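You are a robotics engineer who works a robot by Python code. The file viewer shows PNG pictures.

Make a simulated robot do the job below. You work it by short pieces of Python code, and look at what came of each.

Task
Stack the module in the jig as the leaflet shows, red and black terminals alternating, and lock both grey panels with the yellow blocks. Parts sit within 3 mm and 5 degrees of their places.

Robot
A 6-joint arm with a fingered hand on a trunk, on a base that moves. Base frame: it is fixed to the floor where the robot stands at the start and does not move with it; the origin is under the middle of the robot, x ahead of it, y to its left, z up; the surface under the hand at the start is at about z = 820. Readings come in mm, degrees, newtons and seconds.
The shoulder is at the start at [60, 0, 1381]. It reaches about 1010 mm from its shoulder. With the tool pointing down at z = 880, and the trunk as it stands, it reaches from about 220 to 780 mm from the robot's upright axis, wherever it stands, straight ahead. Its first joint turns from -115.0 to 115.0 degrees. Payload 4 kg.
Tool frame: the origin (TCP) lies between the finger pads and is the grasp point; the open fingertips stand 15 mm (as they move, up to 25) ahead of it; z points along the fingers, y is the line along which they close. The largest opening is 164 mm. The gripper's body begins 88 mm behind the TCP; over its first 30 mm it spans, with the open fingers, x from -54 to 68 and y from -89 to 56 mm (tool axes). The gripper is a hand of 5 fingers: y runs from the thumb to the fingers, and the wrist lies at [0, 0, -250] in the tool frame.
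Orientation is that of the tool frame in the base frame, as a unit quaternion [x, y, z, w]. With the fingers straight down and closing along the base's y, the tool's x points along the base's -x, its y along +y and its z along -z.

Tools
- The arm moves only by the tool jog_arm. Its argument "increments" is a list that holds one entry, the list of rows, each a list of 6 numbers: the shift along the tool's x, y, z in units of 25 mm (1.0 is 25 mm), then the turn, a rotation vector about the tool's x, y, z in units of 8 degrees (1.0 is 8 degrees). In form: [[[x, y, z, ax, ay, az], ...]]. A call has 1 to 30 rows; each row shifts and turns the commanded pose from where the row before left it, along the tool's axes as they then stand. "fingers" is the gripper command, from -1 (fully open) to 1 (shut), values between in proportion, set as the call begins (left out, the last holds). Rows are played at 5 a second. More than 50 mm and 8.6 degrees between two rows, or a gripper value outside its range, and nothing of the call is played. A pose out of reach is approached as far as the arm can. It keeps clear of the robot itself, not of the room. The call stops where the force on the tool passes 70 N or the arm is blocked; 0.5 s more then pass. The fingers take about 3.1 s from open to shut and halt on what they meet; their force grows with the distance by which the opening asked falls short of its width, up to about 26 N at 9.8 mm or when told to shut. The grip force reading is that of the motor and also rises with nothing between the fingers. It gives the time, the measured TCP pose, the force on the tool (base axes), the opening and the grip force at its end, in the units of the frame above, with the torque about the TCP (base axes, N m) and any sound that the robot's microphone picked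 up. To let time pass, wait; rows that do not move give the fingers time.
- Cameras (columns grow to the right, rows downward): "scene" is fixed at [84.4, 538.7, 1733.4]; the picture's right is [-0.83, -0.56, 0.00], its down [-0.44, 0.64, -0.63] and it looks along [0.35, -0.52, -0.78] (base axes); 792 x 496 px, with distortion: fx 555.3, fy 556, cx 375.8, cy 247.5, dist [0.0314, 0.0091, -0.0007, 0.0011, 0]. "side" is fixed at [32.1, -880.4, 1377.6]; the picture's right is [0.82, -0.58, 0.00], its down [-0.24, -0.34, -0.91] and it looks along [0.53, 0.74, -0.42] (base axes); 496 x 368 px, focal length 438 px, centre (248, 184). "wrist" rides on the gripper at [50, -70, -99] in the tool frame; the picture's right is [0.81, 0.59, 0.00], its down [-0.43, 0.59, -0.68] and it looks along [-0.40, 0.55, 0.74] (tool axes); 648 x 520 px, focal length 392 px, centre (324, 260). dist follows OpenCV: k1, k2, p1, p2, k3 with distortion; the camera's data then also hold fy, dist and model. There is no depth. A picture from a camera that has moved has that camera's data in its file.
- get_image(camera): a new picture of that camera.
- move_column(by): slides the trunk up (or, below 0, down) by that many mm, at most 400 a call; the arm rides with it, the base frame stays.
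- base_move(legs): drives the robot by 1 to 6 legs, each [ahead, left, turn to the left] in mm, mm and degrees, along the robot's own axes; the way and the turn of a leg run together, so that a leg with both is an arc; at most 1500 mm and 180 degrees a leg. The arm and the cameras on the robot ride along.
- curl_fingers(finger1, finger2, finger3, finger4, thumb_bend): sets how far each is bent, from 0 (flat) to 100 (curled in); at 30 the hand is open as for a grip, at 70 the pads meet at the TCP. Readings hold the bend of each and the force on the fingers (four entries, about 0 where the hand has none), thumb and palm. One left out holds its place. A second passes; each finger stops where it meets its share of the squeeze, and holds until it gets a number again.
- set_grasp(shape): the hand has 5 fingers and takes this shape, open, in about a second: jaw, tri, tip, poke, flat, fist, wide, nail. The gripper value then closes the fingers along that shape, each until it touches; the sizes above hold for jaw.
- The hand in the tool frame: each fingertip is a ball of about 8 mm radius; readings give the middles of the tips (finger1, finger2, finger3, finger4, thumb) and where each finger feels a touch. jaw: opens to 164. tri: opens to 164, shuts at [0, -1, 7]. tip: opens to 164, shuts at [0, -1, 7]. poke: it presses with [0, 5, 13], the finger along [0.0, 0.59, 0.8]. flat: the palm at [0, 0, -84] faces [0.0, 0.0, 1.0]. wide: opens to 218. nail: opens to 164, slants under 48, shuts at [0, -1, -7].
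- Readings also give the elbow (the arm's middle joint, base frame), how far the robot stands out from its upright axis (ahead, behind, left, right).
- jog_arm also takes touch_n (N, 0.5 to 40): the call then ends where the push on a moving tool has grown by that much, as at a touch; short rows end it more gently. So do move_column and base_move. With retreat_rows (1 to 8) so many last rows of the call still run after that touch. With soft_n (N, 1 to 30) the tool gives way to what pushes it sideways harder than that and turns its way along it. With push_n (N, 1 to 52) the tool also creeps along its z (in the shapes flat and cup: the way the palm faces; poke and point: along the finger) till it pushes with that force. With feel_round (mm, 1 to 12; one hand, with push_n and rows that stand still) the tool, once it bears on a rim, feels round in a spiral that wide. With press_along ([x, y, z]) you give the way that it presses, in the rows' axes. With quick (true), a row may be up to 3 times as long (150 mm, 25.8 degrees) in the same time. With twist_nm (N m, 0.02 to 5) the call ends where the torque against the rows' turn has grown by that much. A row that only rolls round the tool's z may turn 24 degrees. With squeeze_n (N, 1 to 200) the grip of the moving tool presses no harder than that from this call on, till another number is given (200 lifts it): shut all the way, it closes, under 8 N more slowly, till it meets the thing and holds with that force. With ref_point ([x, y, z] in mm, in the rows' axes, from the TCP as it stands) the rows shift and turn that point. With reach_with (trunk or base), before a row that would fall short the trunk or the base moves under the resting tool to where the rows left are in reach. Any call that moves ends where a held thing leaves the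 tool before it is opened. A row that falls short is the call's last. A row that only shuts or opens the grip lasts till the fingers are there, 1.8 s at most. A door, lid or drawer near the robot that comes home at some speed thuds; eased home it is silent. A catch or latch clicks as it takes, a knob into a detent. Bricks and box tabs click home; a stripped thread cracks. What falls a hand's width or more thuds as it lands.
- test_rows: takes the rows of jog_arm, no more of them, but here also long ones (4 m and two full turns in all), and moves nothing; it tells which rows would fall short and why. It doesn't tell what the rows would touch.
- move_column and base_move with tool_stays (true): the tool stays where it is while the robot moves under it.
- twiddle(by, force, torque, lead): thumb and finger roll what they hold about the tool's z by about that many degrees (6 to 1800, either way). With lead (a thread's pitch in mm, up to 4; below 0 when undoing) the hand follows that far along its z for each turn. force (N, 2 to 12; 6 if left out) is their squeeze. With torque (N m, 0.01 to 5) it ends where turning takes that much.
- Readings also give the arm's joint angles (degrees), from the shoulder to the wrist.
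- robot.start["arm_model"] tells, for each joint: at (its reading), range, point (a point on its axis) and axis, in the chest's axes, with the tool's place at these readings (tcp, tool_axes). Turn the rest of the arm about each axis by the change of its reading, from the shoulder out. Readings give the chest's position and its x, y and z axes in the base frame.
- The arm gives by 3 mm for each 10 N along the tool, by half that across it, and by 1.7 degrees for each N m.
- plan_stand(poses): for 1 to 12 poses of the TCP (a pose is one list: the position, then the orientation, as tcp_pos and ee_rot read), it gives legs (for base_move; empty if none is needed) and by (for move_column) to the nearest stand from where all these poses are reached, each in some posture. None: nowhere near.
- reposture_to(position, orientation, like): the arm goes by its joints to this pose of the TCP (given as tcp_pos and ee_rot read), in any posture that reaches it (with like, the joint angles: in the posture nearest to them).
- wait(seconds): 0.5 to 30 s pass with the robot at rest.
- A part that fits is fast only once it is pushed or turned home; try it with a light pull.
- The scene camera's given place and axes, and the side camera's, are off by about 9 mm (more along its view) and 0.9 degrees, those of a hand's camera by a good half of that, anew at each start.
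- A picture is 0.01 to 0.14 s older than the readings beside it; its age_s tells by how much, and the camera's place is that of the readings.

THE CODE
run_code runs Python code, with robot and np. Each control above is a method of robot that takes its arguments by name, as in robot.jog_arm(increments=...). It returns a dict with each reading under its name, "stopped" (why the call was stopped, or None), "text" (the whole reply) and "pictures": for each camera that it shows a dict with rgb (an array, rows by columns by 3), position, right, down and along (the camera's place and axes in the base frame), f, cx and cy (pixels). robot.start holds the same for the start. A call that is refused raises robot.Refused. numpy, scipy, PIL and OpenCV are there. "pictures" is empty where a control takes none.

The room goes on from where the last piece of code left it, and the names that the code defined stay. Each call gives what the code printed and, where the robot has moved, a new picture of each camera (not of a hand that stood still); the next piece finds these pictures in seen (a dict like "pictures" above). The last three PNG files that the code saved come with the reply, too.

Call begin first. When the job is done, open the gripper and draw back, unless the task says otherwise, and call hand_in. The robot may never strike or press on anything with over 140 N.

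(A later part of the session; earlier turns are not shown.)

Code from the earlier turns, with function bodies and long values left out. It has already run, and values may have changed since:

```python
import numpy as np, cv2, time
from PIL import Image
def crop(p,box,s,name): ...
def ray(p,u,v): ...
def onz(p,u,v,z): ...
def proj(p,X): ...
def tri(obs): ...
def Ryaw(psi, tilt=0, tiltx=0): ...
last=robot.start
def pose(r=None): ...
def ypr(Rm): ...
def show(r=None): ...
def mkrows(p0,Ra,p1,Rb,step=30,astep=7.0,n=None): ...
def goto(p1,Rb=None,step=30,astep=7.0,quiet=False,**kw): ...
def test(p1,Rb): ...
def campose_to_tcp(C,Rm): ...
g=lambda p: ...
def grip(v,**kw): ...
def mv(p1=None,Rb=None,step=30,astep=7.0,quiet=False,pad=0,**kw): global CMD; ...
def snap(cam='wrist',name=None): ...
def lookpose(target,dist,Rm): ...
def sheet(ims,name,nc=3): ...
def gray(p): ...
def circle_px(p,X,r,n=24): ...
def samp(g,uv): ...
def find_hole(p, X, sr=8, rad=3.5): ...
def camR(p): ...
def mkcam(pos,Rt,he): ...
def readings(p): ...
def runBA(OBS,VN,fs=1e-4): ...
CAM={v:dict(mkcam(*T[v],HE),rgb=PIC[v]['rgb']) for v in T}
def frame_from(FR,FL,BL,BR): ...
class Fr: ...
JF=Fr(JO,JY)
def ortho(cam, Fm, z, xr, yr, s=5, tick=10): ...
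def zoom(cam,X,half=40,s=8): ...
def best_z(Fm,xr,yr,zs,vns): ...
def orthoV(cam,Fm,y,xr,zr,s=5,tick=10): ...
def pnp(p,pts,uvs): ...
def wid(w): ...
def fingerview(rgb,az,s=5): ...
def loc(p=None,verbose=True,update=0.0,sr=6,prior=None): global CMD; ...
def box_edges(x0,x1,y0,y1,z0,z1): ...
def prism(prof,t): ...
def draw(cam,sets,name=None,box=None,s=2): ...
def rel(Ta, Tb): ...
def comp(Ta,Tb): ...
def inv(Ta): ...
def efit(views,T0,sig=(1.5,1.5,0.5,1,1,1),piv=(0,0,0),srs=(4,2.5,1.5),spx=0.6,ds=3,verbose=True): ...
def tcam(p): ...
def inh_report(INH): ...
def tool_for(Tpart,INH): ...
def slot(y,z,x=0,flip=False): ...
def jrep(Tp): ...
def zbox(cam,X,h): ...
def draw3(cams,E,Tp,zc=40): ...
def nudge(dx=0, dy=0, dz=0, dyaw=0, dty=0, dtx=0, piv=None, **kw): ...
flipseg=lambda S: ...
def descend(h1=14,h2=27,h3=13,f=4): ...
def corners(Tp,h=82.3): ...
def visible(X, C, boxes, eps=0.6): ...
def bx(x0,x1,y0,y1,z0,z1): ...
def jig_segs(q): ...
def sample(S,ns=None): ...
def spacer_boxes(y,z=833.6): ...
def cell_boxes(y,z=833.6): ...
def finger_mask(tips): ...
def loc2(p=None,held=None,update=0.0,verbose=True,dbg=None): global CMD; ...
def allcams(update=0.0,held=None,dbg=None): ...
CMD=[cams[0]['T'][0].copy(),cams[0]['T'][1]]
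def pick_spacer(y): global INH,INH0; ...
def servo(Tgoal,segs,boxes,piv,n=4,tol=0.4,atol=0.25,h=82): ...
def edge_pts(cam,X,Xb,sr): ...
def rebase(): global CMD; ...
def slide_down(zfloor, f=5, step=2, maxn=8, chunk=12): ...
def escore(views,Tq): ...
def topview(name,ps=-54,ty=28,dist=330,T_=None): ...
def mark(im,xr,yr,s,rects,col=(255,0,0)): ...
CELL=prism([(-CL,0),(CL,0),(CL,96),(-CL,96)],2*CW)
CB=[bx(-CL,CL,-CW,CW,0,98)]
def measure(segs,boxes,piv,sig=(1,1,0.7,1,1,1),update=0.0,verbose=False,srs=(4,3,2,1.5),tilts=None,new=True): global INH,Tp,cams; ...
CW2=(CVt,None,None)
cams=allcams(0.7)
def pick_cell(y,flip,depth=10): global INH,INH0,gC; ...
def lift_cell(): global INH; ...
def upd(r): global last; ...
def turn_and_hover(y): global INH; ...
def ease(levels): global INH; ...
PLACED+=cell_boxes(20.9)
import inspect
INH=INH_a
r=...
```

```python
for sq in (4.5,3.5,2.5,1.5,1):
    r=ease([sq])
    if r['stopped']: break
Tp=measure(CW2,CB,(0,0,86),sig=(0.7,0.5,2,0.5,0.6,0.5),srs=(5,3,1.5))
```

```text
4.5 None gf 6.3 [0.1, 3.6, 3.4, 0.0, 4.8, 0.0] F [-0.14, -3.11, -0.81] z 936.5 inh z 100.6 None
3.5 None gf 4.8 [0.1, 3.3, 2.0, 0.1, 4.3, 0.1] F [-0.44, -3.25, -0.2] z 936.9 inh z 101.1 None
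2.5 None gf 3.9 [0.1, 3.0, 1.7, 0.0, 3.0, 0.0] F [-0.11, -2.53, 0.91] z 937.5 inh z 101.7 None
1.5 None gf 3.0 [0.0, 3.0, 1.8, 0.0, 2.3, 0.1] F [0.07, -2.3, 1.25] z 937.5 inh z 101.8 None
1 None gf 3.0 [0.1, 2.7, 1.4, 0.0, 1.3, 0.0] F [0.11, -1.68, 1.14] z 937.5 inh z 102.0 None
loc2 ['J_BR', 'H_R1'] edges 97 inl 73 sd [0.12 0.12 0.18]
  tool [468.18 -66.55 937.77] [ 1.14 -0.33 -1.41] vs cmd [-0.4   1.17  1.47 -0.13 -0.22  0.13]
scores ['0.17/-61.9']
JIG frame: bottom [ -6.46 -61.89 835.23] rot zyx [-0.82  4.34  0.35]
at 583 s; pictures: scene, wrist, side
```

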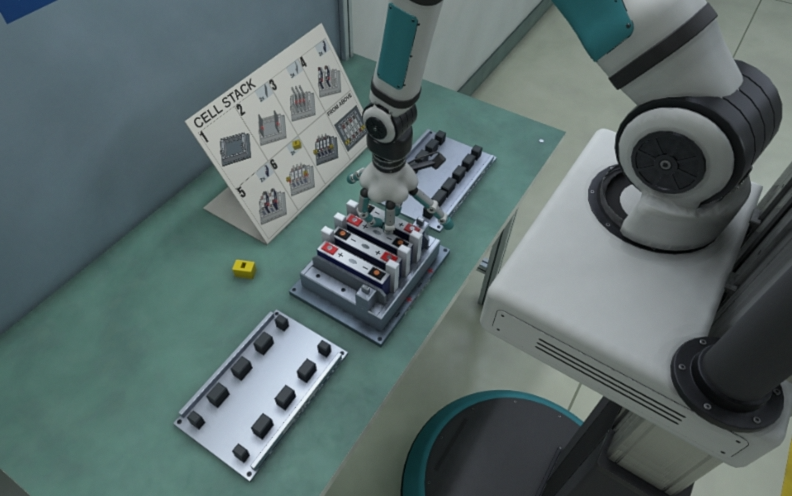

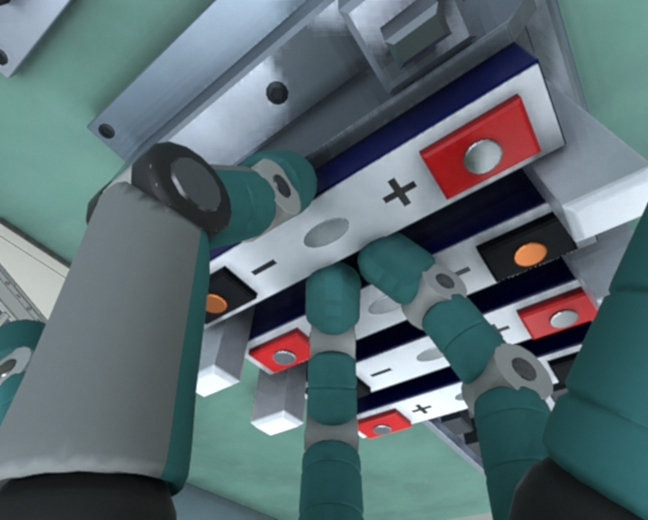

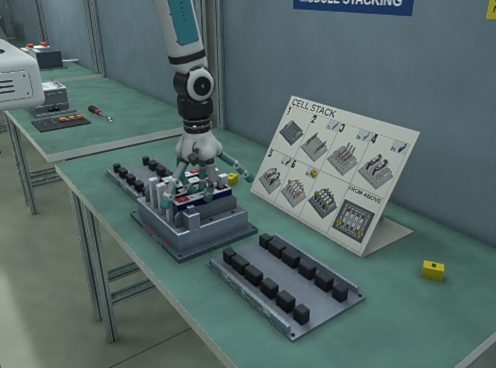

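```python
r=nudge(dz=4,step=1,fingers=wid(30),squeeze_n=15)
r=nudge(dz=22,step=4,touch_n=6)
print(r['stopped'])
if not r['stopped']:
    r=nudge(dz=70,step=20)
    PLACED+=cell_boxes(-62.7)
```

```text
t 584.3 p [468.1 -67.  939.6] yaw,ty,tx [1.14, -0.36, -1.6] F [-0.4, 0.4, 0.7] T [0.01, 0.0, -0.02] w 28.9 gf 0.0 stop None
t 585.9 p [468.4 -67.5 962.6] yaw,ty,tx [1.14, -0.36, -1.6] F [0.5, -0.3, 0.0] T [-0.02, -0.01, 0.0] w 29.9 gf 0.1 stop None
None
t 587.2 p [ 469.2  -65.8 1032. ] yaw,ty,tx [1.14, -0.36, -1.6] F [-0.3, -0.7, -0.2] T [-0.02, -0.01, 0.02] w 29.9 gf 0.0 stop None
at 587 s; pictures: scene, wrist, side
```

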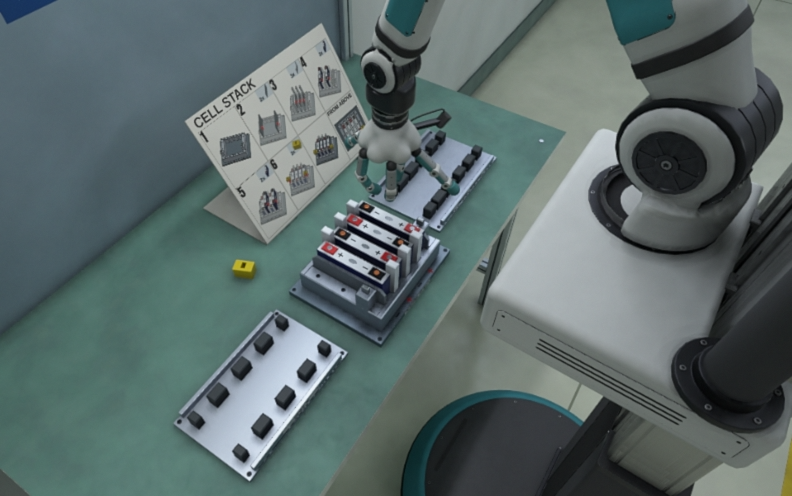

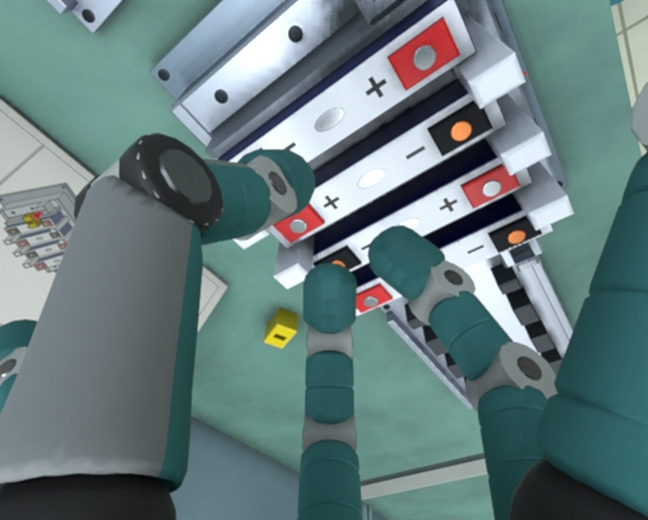

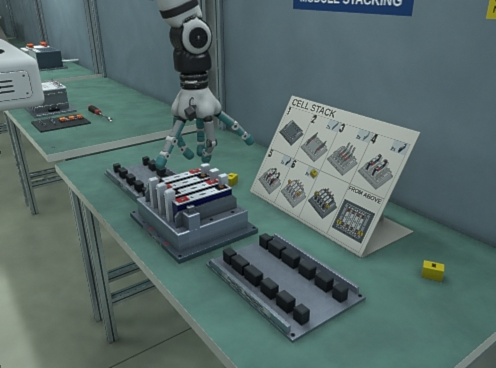

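```python
r=nudge(dz=30,quiet=True)
r=upd(robot.set_grasp(shape='wide'))
c=topview('top2')
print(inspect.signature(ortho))
im=ortho(c,JF,928.5,(-110,110),(-135,135),4)
print(type(im))
(im if isinstance(im,Image.Image) else Image.fromarray(im)).save('a.png')
draw(c,[(CELL,slot(y,832.5),(255,0,0)) for y in(62.7,20.9,-20.9,-62.7)],'b.png',s=2.2);
```

```text
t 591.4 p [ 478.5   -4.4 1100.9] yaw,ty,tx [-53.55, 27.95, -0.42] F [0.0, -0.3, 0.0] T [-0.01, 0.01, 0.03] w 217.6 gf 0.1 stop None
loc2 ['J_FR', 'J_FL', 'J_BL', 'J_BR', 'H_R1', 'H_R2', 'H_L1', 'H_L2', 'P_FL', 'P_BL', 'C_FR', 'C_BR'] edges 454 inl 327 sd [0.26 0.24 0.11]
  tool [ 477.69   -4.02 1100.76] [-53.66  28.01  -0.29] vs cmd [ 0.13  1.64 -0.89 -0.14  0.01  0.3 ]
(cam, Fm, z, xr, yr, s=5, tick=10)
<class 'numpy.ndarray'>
at 591 s; pictures: scene, wrist, side, a.png, b.png
```

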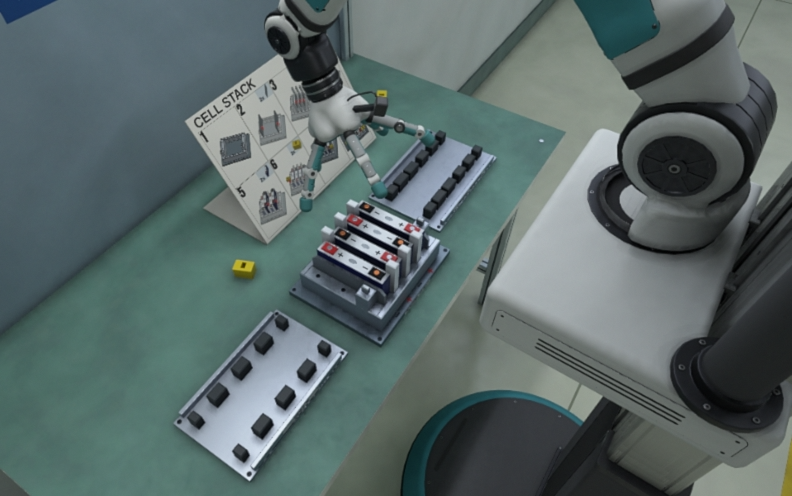

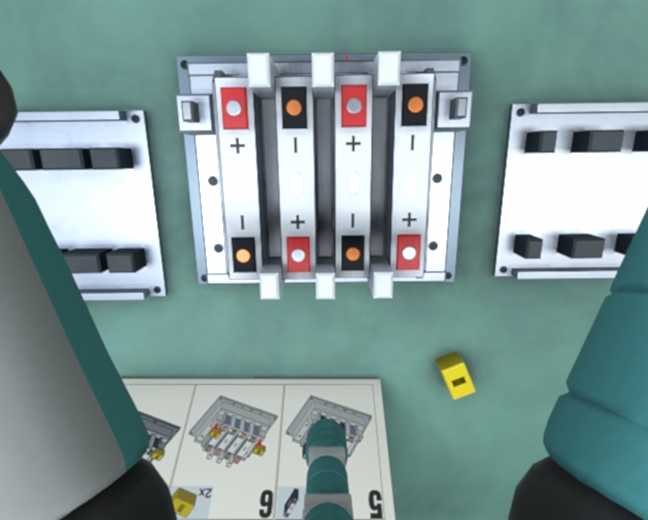

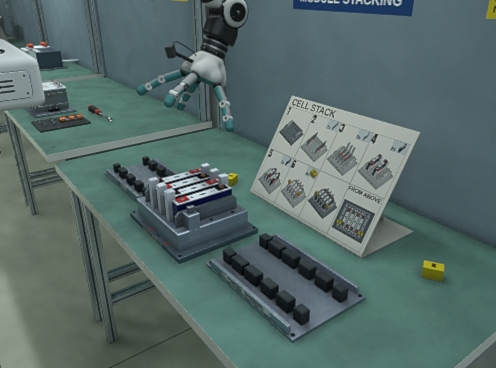

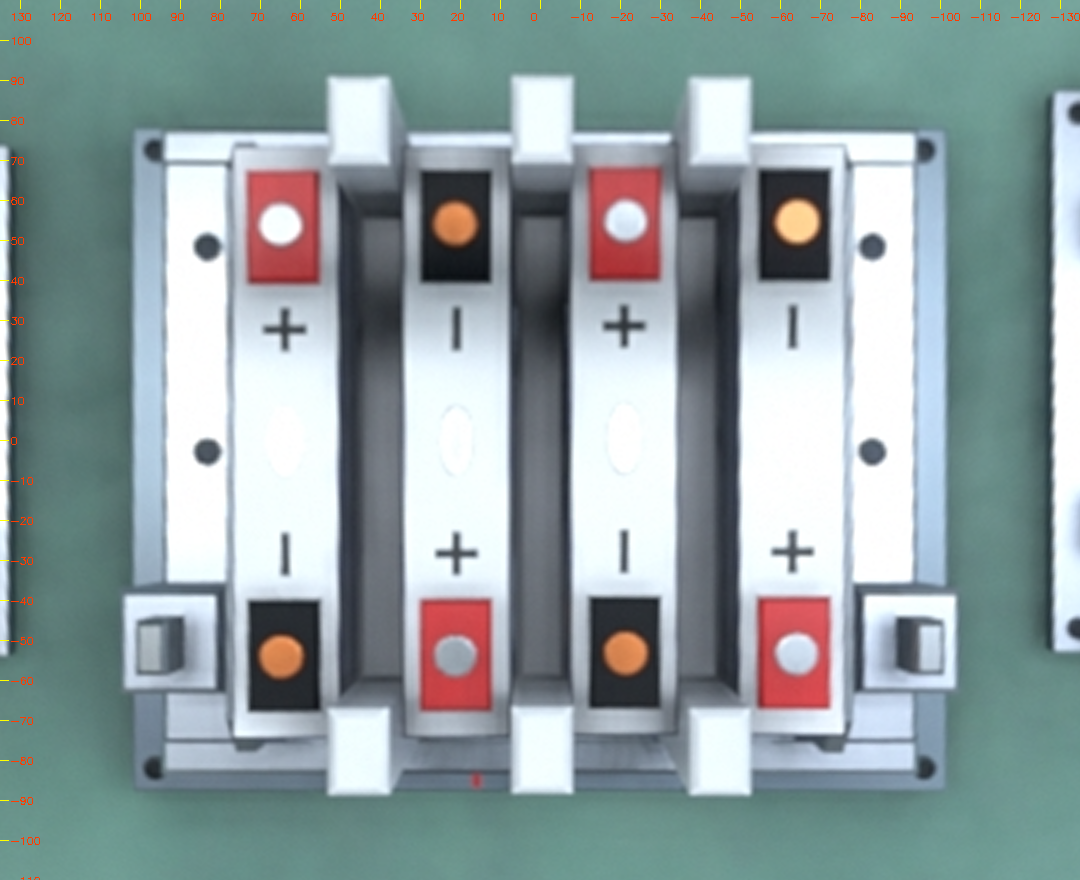

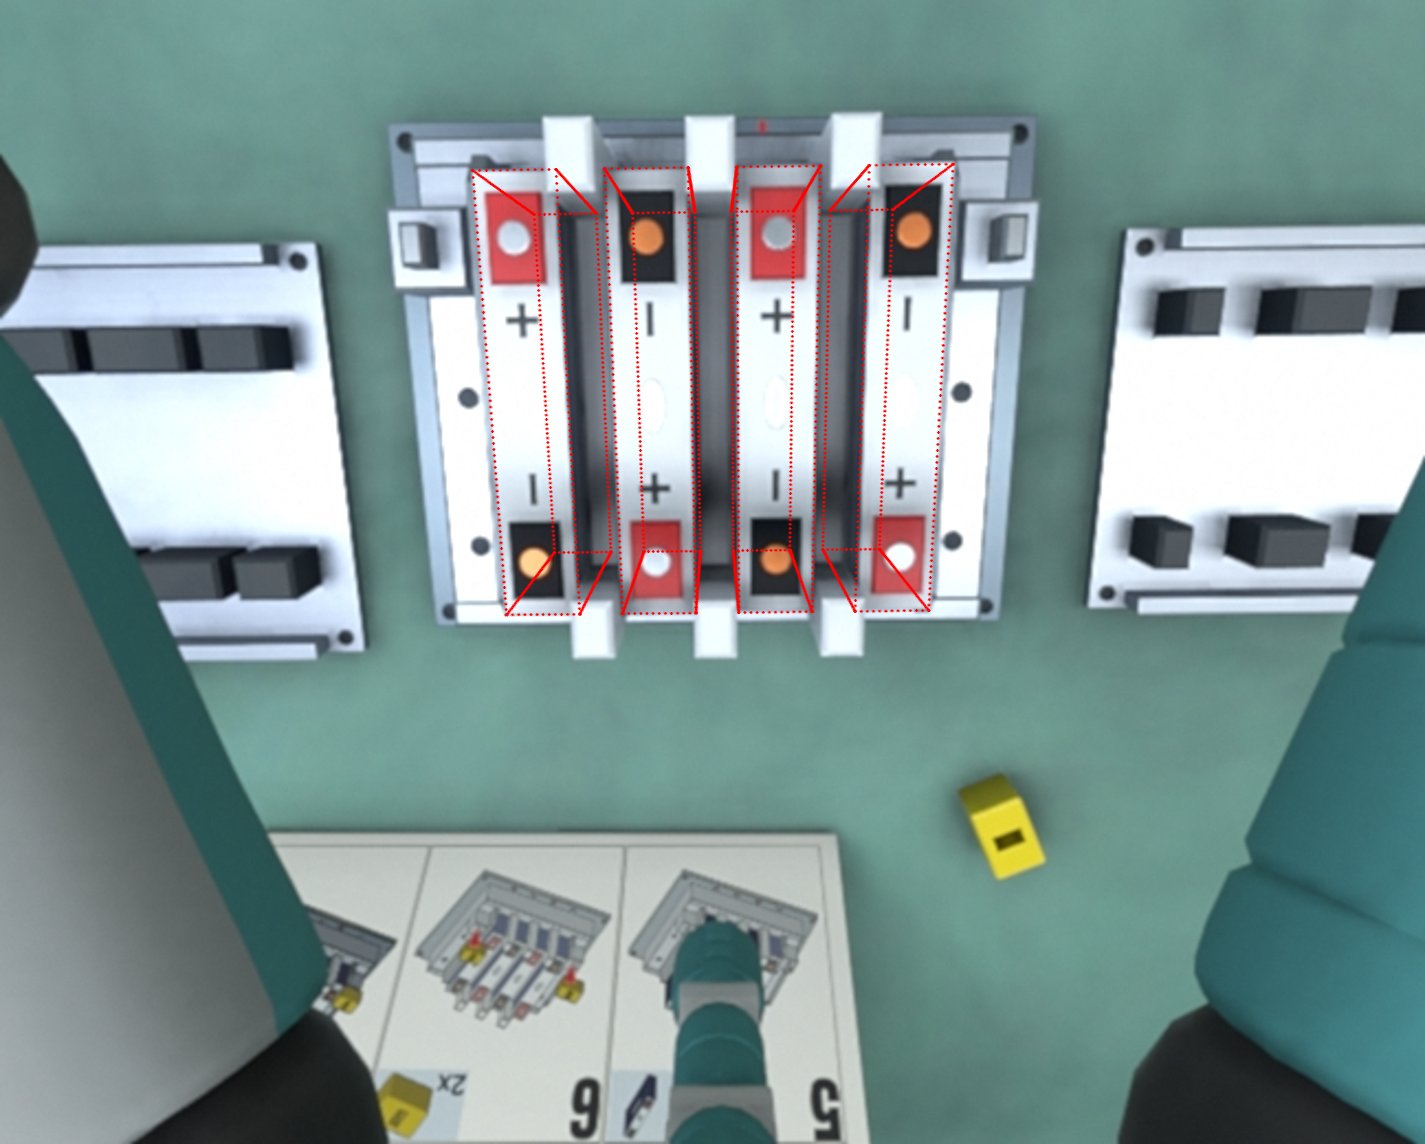

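```python
def tips_world(pos,Rm,r=None):
    r=r or last
    return np.array([pos+Rm.apply(t) for t in r['fingertips']])
print(last['fingertips'])
BA=np.array([683,134,850.])
for ps,ty,tx,d in [(35.5,0,-28,230),(-54,28,0,260),(-54,0,0,230),(0,0,0,230)]:
    Rm=Ryaw(ps,ty,tx); tg=lookpose(BA,d,Rm)
    print(ps,ty,tx,tg.round(0),tips_world(tg,Rm).round(0).tolist(),(tg+Rm.apply([0,0,-250])).round(0))
    test(tg,Rm)
```

```text
[[112.2, -35.5, -11.5], [69.4, 93.8, -10.6], [-68.9, 94.1, -9.9], [-113.5, -35.6, -11.6], [0.2, -117.0, -12.9]]
35.5 0 -28 [682. 150. 952.] [[611.0, 73.0, 1006.0], [571.0, 187.0, 944.0], [683.0, 258.0, 906.0], [795.0, 188.0, 945.0], [750.0, 72.0, 1008.0]] [ 682.  268. 1173.]
-54 28 0 [697. 135. 982.] [[619.0, 205.0, 1036.0], [733.0, 246.0, 975.0], [805.0, 134.0, 936.0], [736.0, 22.0, 974.0], [620.0, 66.0, 1038.0]] [ 815.  135. 1203.]
-54 0 0 [649. 135. 947.] [[555.0, 205.0, 959.0], [685.0, 246.0, 958.0], [766.0, 134.0, 957.0], [687.0, 22.0, 959.0], [555.0, 66.0, 960.0]] [ 649.  135. 1197.]
0 0 0 [663. 107. 947.] [[551.0, 72.0, 959.0], [593.0, 201.0, 958.0], [732.0, 201.0, 957.0], [776.0, 72.0, 959.0], [663.0, -10.0, 960.0]] [ 663.  107. 1197.]
at 591 s; pictures: scene, wrist, side
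```

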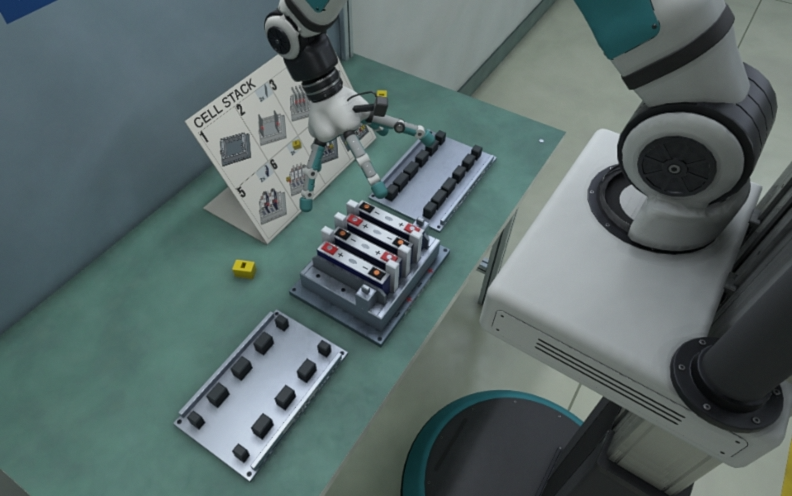

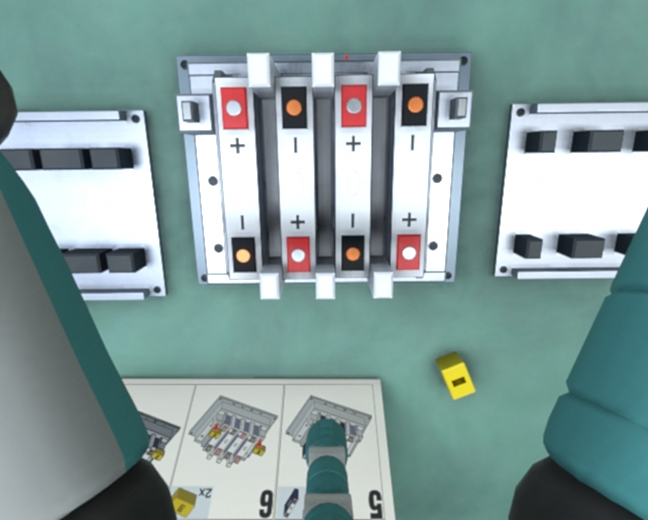

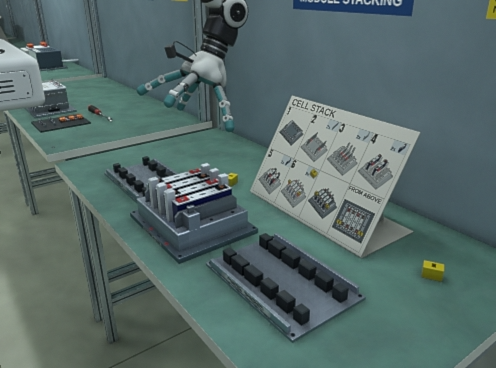

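```python
def view(name,tg,Rm):
    tw=tips_world(np.array(tg,float),Rm); 
    r=mv(tg,Rm,pad=2,quiet=True,step=25); assert not r['stopped'],r['stopped']
    p=snap('wrist',name); CAM[name]=loc2(p); return CAM[name]
TR=JF.w([-52,-97.3,926]); TL=JF.w([-52,97.3,926])
mv(CMD[0]+[0,0,0],Ryaw(-54),quiet=True)
view('tR1',TR+[15,5,65],Ryaw(-54))
view('tL1',TL+[15,-5,65],Ryaw(-54))
view('tL2',TL+[0,15,65],Ryaw(35))
view('tR2',TR+[0,15,65],Ryaw(35))
ims=[]
for n,X in (('tR1',TR),('tR2',TR),('tL1',TL),('tL2',TL)):
    q=proj(CAM[n],X[None]-[0,0,8])[0].astype(int); ims.append(draw(CAM[n],[],box=(q[0]-55,q[1]-55,q[0]+55,q[1]+55),s=6))
Image.fromarray(np.vstack([np.hstack(ims[:2]),np.hstack(ims[2:])])).save('a.png')
```

```text
loc2 ['J_BR', 'H_R1', 'H_R2', 'P_FL', 'P_BL'] edges 114 inl 107 sd [0.2  0.19 0.23]
  tool [431.93 -99.51 990.83] [-54.08  -0.12  -0.11] vs cmd [-0.56  0.39 -0.17 -0.11 -0.12 -0.08]
loc2 ['J_BL', 'H_L1', 'H_L2', 'C_FR', 'C_BR'] edges 114 inl 108 sd [0.21 0.19 0.22]
  tool [427.8   86.42 991.19] [-54.12  -0.13   0.04] vs cmd [-0.08  1.77  0.19  0.04 -0.13 -0.12]
loc2 ['H_L1', 'H_L2', 'C_FR', 'C_BR'] edges 136 inl 109 sd [0.21 0.18 0.2 ]
  tool [412.56 105.31 990.68] [35.05  0.03 -0.23] vs cmd [-0.32  0.67 -0.32 -0.23  0.03  0.05]
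loc2 ['J_BR', 'H_R1', 'H_R2'] edges 183 inl 111 sd [0.17 0.19 0.18]
  tool [417.07 -90.04 991.85] [34.9   0.03  0.04] vs cmd [-0.43 -0.14  0.85  0.04  0.03 -0.1 ]
at 602 s; pictures: scene, wrist, side, a.png
```

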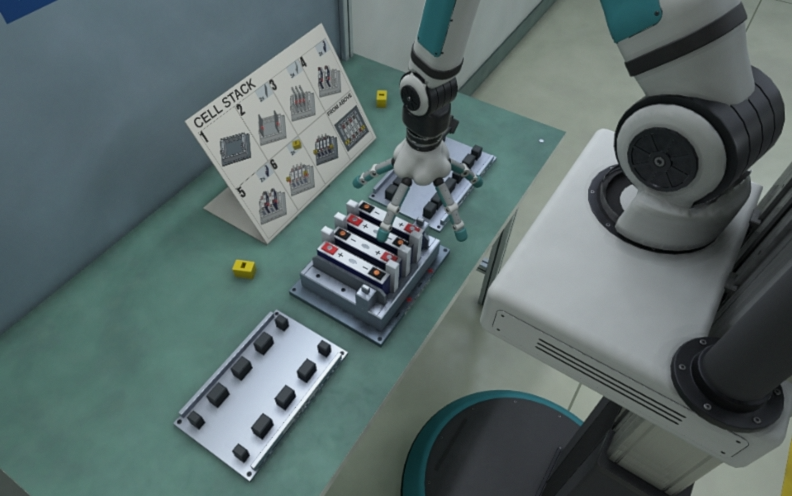

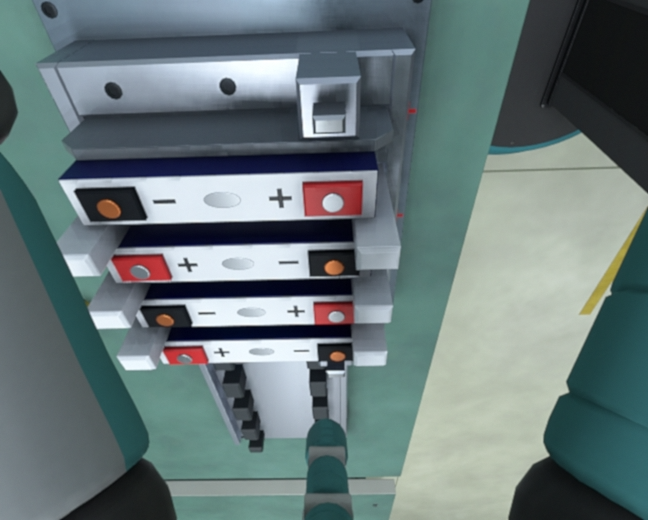

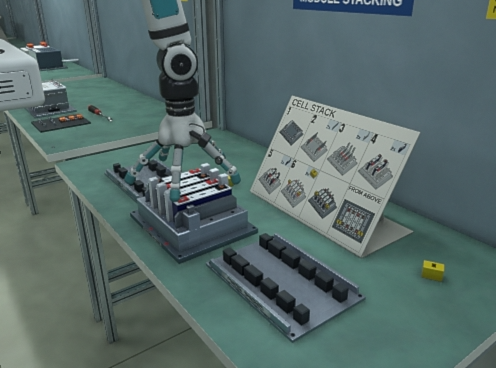

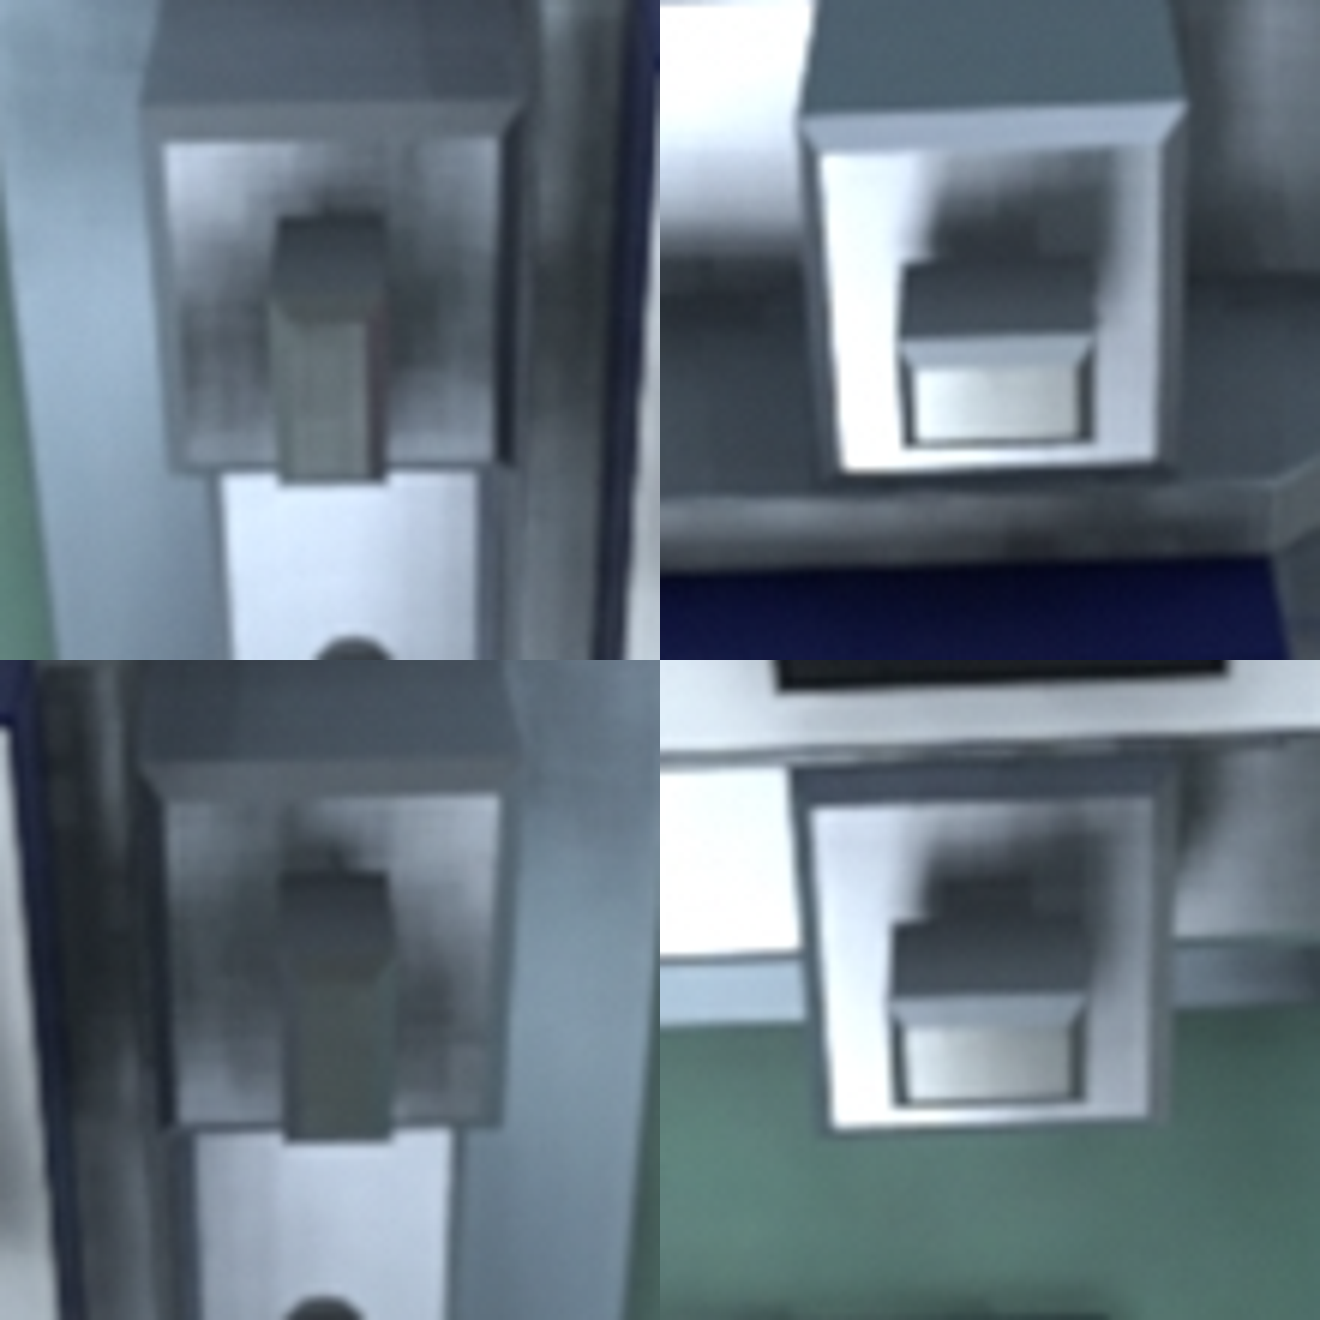

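```python
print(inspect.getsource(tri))
def pix(n,X,uv,off):
    q=proj(CAM[n],X[None]-[0,0,8])[0].astype(int); return (np.array(uv,float)-off)/6+q-55
def t2(na,nb,X,ua,ub,oa,ob):
    A=[];b=[]
    for n,u,o in((na,ua,oa),(nb,ub,ob)):
        c=CAM[n]; d=ray(c,pix(n,X,u,o)); d=np.array(d).reshape(3); d/=np.linalg.norm(d)
        M=np.eye(3)-np.outer(d,d); A.append(M); b.append(M@c['position'])
    A=np.vstack(A);b=np.concatenate(b); P=np.linalg.lstsq(A,b,rcond=None)[0]
    return JF.l(P),round(np.linalg.norm(A@P-b),2)
R_=[('post --',(163,143),(1162,143)),('post -+',(503,137),(1157,460)),('post +-',(183,463),(820,152)),('post ++',(494,460),(842,472)),
('tabtop --',(285,320),(1078,362)),('tabtop -+',(365,318),(1078,437)),('tabtop +-',(290,478),(915,367)),('tabtop ++',(368,476),(920,440)),('tab sh --',(268,295),(1097,335)),('tab base --',(278,218),(1093,258))]
for l,a,b in R_: print('R',l,*t2('tR1','tR2',TR,a,b,(0,0),(660,0)))
L_=[('post --',(163,800),(1152,797)),('post -+',(502,795),(1147,1115)),('post +-',(178,1125),(812,806)),('post ++',(488,1120),(834,1127)),
('tabtop --',(298,981),(1068,1021)),('tabtop -+',(380,979),(1068,1097)),('tabtop +-',(300,1135),(906,1026)),('tabtop ++',(378,1133),(910,1101)),('tab sh --',(279,953),(1088,993)),('tab base --',(281,876),(1085,918))]
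for l,a,b in L_: print('L',l,*t2('tL1','tL2',TL,a,b,(0,660),(660,660)))
```

```text
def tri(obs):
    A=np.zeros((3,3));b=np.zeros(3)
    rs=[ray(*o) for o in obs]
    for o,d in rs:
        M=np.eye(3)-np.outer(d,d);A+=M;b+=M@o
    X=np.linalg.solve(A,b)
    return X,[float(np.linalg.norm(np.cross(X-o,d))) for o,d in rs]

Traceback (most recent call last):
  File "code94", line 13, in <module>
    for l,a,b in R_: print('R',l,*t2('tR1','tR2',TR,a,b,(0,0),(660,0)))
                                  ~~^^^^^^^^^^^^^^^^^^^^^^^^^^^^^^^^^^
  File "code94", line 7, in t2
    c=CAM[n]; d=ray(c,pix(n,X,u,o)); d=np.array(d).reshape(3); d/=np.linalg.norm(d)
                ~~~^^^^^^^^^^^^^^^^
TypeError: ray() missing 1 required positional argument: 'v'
at 602 s; pictures: none, as the robot has not moved
```

```python
def t2(na,nb,X,ua,ub,oa,ob):
    P,e=tri([(CAM[n],*pix(n,X,u,o)) for n,u,o in((na,ua,oa),(nb,ub,ob))])
    return JF.l(P),round(e[0],2)
for l,a,b in R_: print('R',l,*t2('tR1','tR2',TR,a,b,(0,0),(660,0)))
L_=[('post --',(163,800),(1152,797)),('post -+',(502,795),(1147,1115)),('post +-',(178,1125),(812,806)),('post ++',(488,1120),(834,1127)),
('tabtop --',(298,981),(1068,1021)),('tabtop -+',(380,979),(1068,1097)),('tabtop +-',(300,1135),(906,1026)),('tabtop ++',(378,1133),(910,1101)),('tab sh --',(279,953),(1088,993)),('tab base --',(281,876),(1085,918))]
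for l,a,b in L_: print('L',l,*t2('tL1','tL2',TL,a,b,(0,660),(660,660)))
for ps,ty,tx,d in [(35.5,0,-28,230),(-54,0,0,230),(0,0,0,230)]:
    Rm=Ryaw(ps,ty,tx); tg=lookpose(BA,d,Rm); print(test(tg,Rm))
```

```text
R post -- [ -64.15 -109.03  913.87] 0.03
R post -+ [-64.15 -85.14 913.59] 0.11
R post +- [ -39.99 -109.3   913.62] 0.15
R post ++ [-39.78 -85.18 913.5 ] 0.14
R tabtop -- [ -57.73 -100.16  929.48] 0.12
R tabtop -+ [-57.72 -94.74 929.39] 0.14
R tabtop +- [ -46.54 -100.3   929.76] 0.09
R tabtop ++ [-46.54 -94.85 929.48] 0.01
R tab sh -- [ -59.01 -101.36  928.17] 0.02
R tab base -- [ -59.13 -101.23  914.45] 0.13
L post -- [-63.78  85.32 913.05] 0.23
L post -+ [-63.75 109.17 912.82] 0.01
L post +- [-39.65  85.23 913.24] 0.02
L post ++ [-39.46 109.34 912.88] 0.01
L tabtop -- [-57.27  94.59 929.01] 0.14
L tabtop -+ [-57.24 100.13 928.8 ] 0.11
L tabtop +- [-46.18  94.63 928.93] 0.1
L tabtop ++ [-46.16 100.14 928.7 ] 0.06
L tab sh -- [-58.67  93.3  927.6 ] 0.1
L tab base -- [-58.88  93.44 914.05] 0.01
every row is in reach
fingertips at the last pose, as now bent (base frame): [[611.0, 73.0, 1005.0], [570.0, 188.0, 943.0], [682.0, 259.0, 905.0], [793.0, 189.0, 945.0], [749.0, 73.0, 1007.0]]
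every row is in reach
fingertips at the last pose, as now bent (base frame): [[553.0, 205.0, 957.0], [683.0, 247.0, 957.0], [765.0, 135.0, 956.0], [686.0, 23.0, 958.0], [554.0, 67.0, 959.0]]
every row is in reach
fingertips at the last pose, as now bent (base frame): [[550.0, 72.0, 957.0], [592.0, 202.0, 957.0], [730.0, 202.0, 957.0], [775.0, 73.0, 959.0], [662.0, -9.0, 960.0]]
at 602 s; pictures: scene, wrist, side
```

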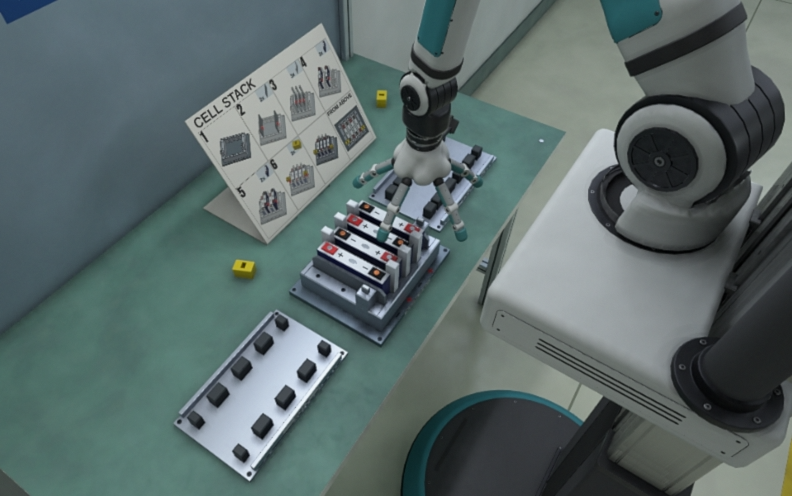

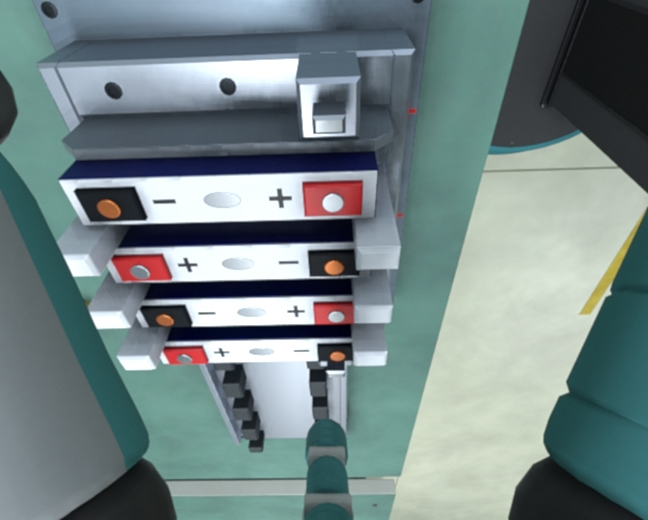

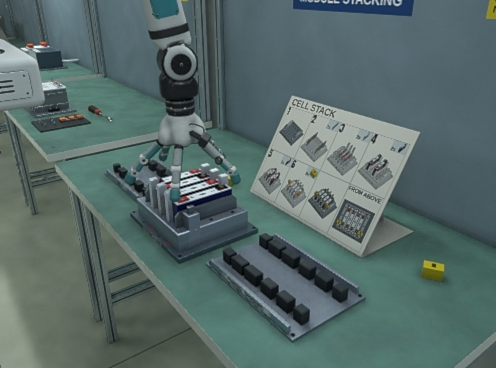

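```python
nudge(dz=45,quiet=True)
Rm=Ryaw(35.5,0,-28); tg=lookpose(BA,215,Rm)
mv([tg[0]-40,tg[1],1040],Ryaw(35.5,0,-10),quiet=True)
view('bA1',tg,Rm)
Rm=Ryaw(35.5); tg=np.array([683,150,905.])
print(tips_world(tg,Rm).round(0))
view('bA2',tg,Rm)
Rm=Ryaw(-54); tg=np.array([690,165,905.])
print(tips_world(tg,Rm).round(0))
mv(tg+[0,25,0],Ryaw(-10),quiet=True)
view('bA3',tg,Rm)
ims=[]
for n in ('bA1','bA2','bA3','top2'):
    q=proj(CAM[n],BA[None]-[0,0,12])[0].astype(int); ims.append(draw(CAM[n],[],box=(q[0]-66,q[1]-66,q[0]+66,q[1]+66),s=5))
Image.fromarray(np.vstack([np.hstack(ims[:2]),np.hstack(ims[2:])])).save('a.png')
```

```text
loc2 ['J_BL', 'C_BR'] edges 61 inl 25 sd [0.31 0.27 0.4 ]
  tool [681.44 152.08 937.66] [ 35.43  -0.01 -27.73] vs cmd [-0.62  1.03  0.82  0.27 -0.05 -0.06]
[[612.  56. 916.]
 [572. 186. 916.]
 [684. 267. 915.]
 [796. 187. 917.]
 [751.  55. 918.]]
loc2 ['J_BL', 'C_BR'] edges 18 inl 5 sd [0.29 0.23 0.37]
  tool [682.9  150.1  906.61] [35.55 -0.13 -0.01] vs cmd [-0.1   0.1   1.61 -0.01 -0.13  0.05]
[[595. 235. 916.]
 [725. 276. 916.]
 [807. 165. 915.]
 [728.  52. 917.]
 [595.  96. 918.]]
loc2 [] edges 0 inl 0 sd [0.58 0.58 0.58]
  tool [690.88 165.58 905.89] [-53.91  -0.16  -0.1 ] vs cmd [ 0.88  0.58  0.89 -0.1  -0.16  0.09]
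at 613 s; pictures: scene, wrist, side, a.png
```

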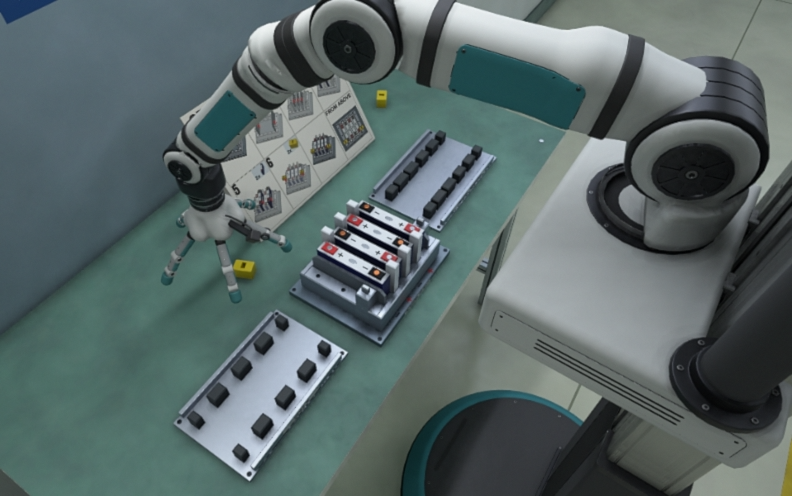

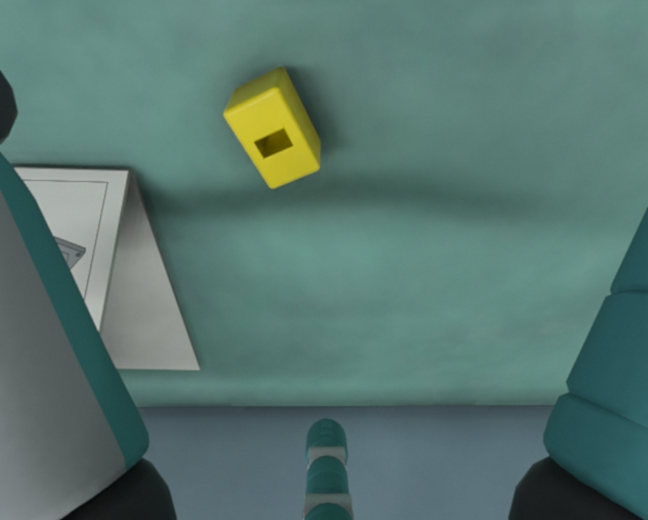

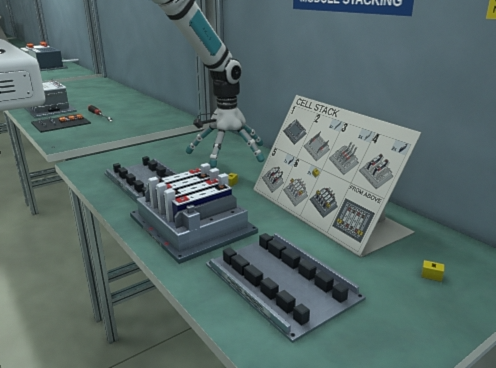

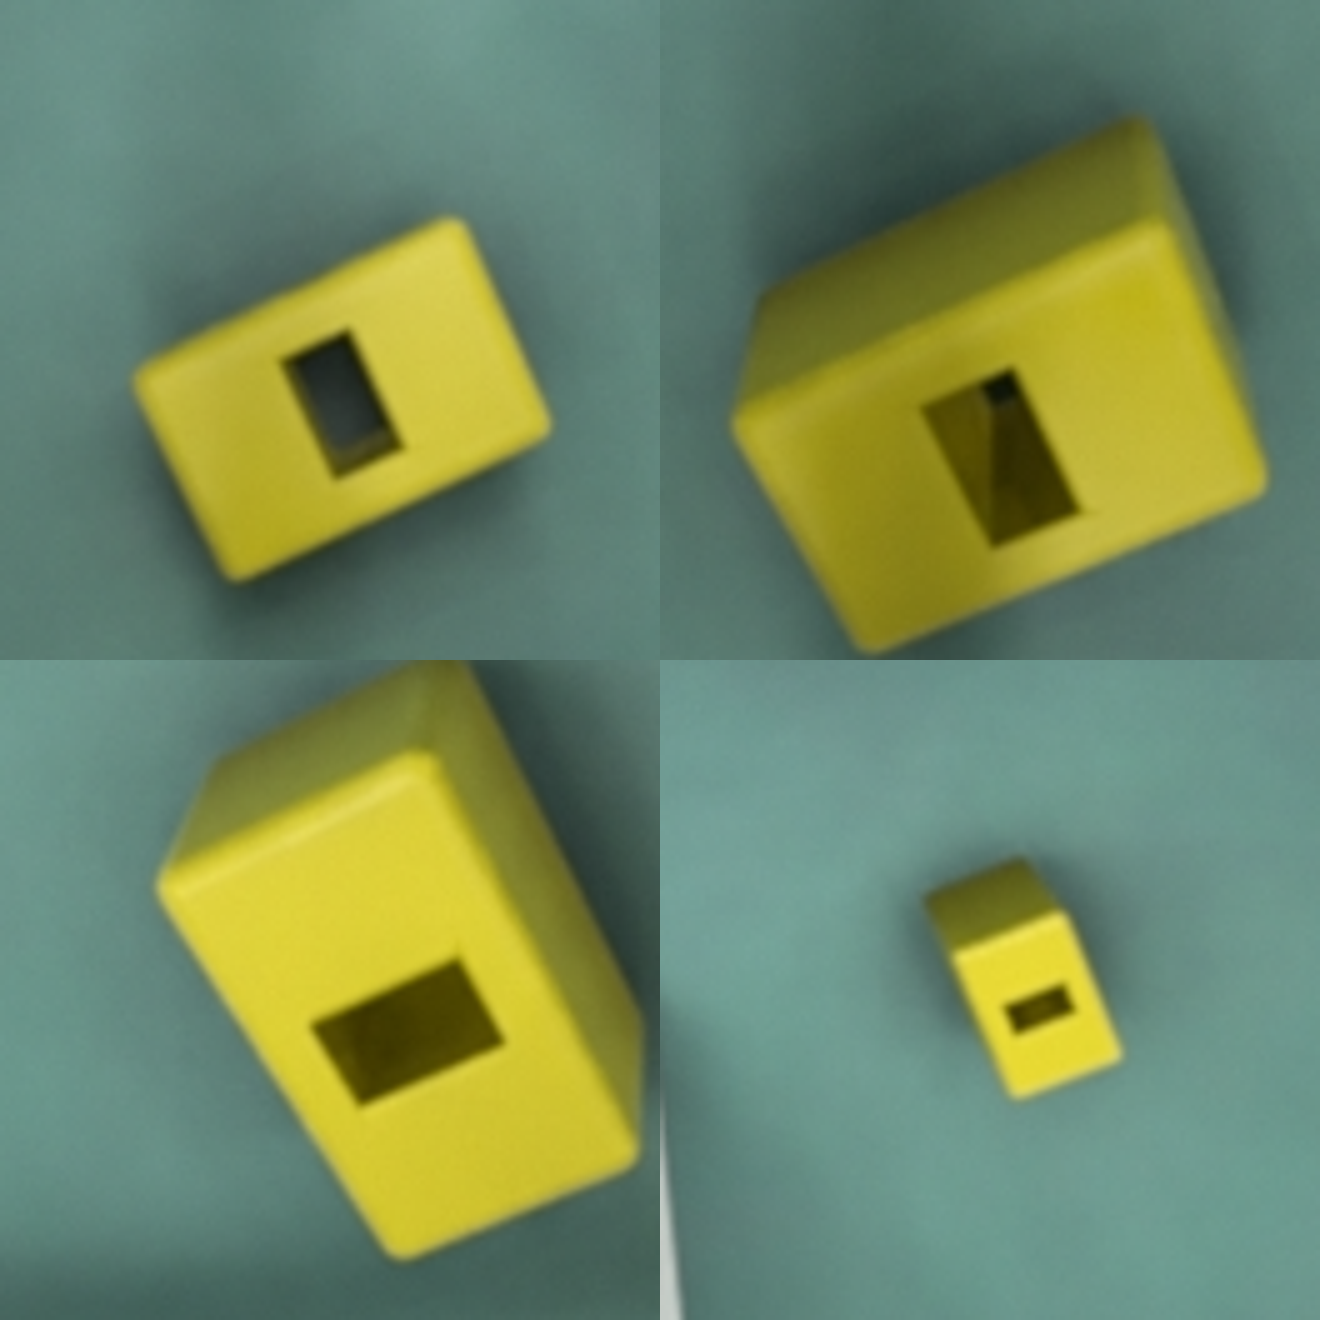

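```python
show(last); print(last['finger forces'],last['touch'])
old_side=cams[2]['rgb']; old_scene=cams[1]['rgb']
new_side=snap('side')['rgb']; new_scene=snap('scene')['rgb']
def crop(a,b,s): return np.array(Image.fromarray(a).crop(b).resize(((b[2]-b[0])*s,(b[3]-b[1])*s),Image.BICUBIC))
b=(240,85,430,265)
g=lambda a:cv2.cvtColor(a,cv2.COLOR_RGB2GRAY)
o,n=crop(old_side,b,4),crop(new_side,b,4)
Image.fromarray(np.hstack([np.dstack([g(o),g(n),g(n)]),n])).save('a.png')
b=(170,20,400,260)
o,n=crop(old_scene,b,3),crop(new_scene,b,3)
Image.fromarray(np.hstack([np.dstack([g(o),g(n),g(n)]),n])).save('b.png')
c=CAM['bA3']
for u in [(131,169),(199,370),(20,165)]: print(onz(c,*u,822))
c=CAM['top2']
for u in [(380,378),(125,377)]: print(onz(c,*u,822))
```

```text
t 613.4 p [691.5 165.3 906. ] yaw,ty,tx [-53.9, -0.31, -0.16] F [-0.8, 0.0, 0.9] T [-0.05, -0.01, 0.0] w 217.6 gf 0.1 stop None
[0.0, 0.1, 0.0, 0.1, 0.0, 0.0] None
[709.58  63.5  822.  ]
[900.9   58.33 822.  ]
[707.86   7.4  822.  ]
[693.82  59.86 822.  ]
[ 696.5  -234.42  822.  ]
at 613 s; pictures: a.png, b.png
```

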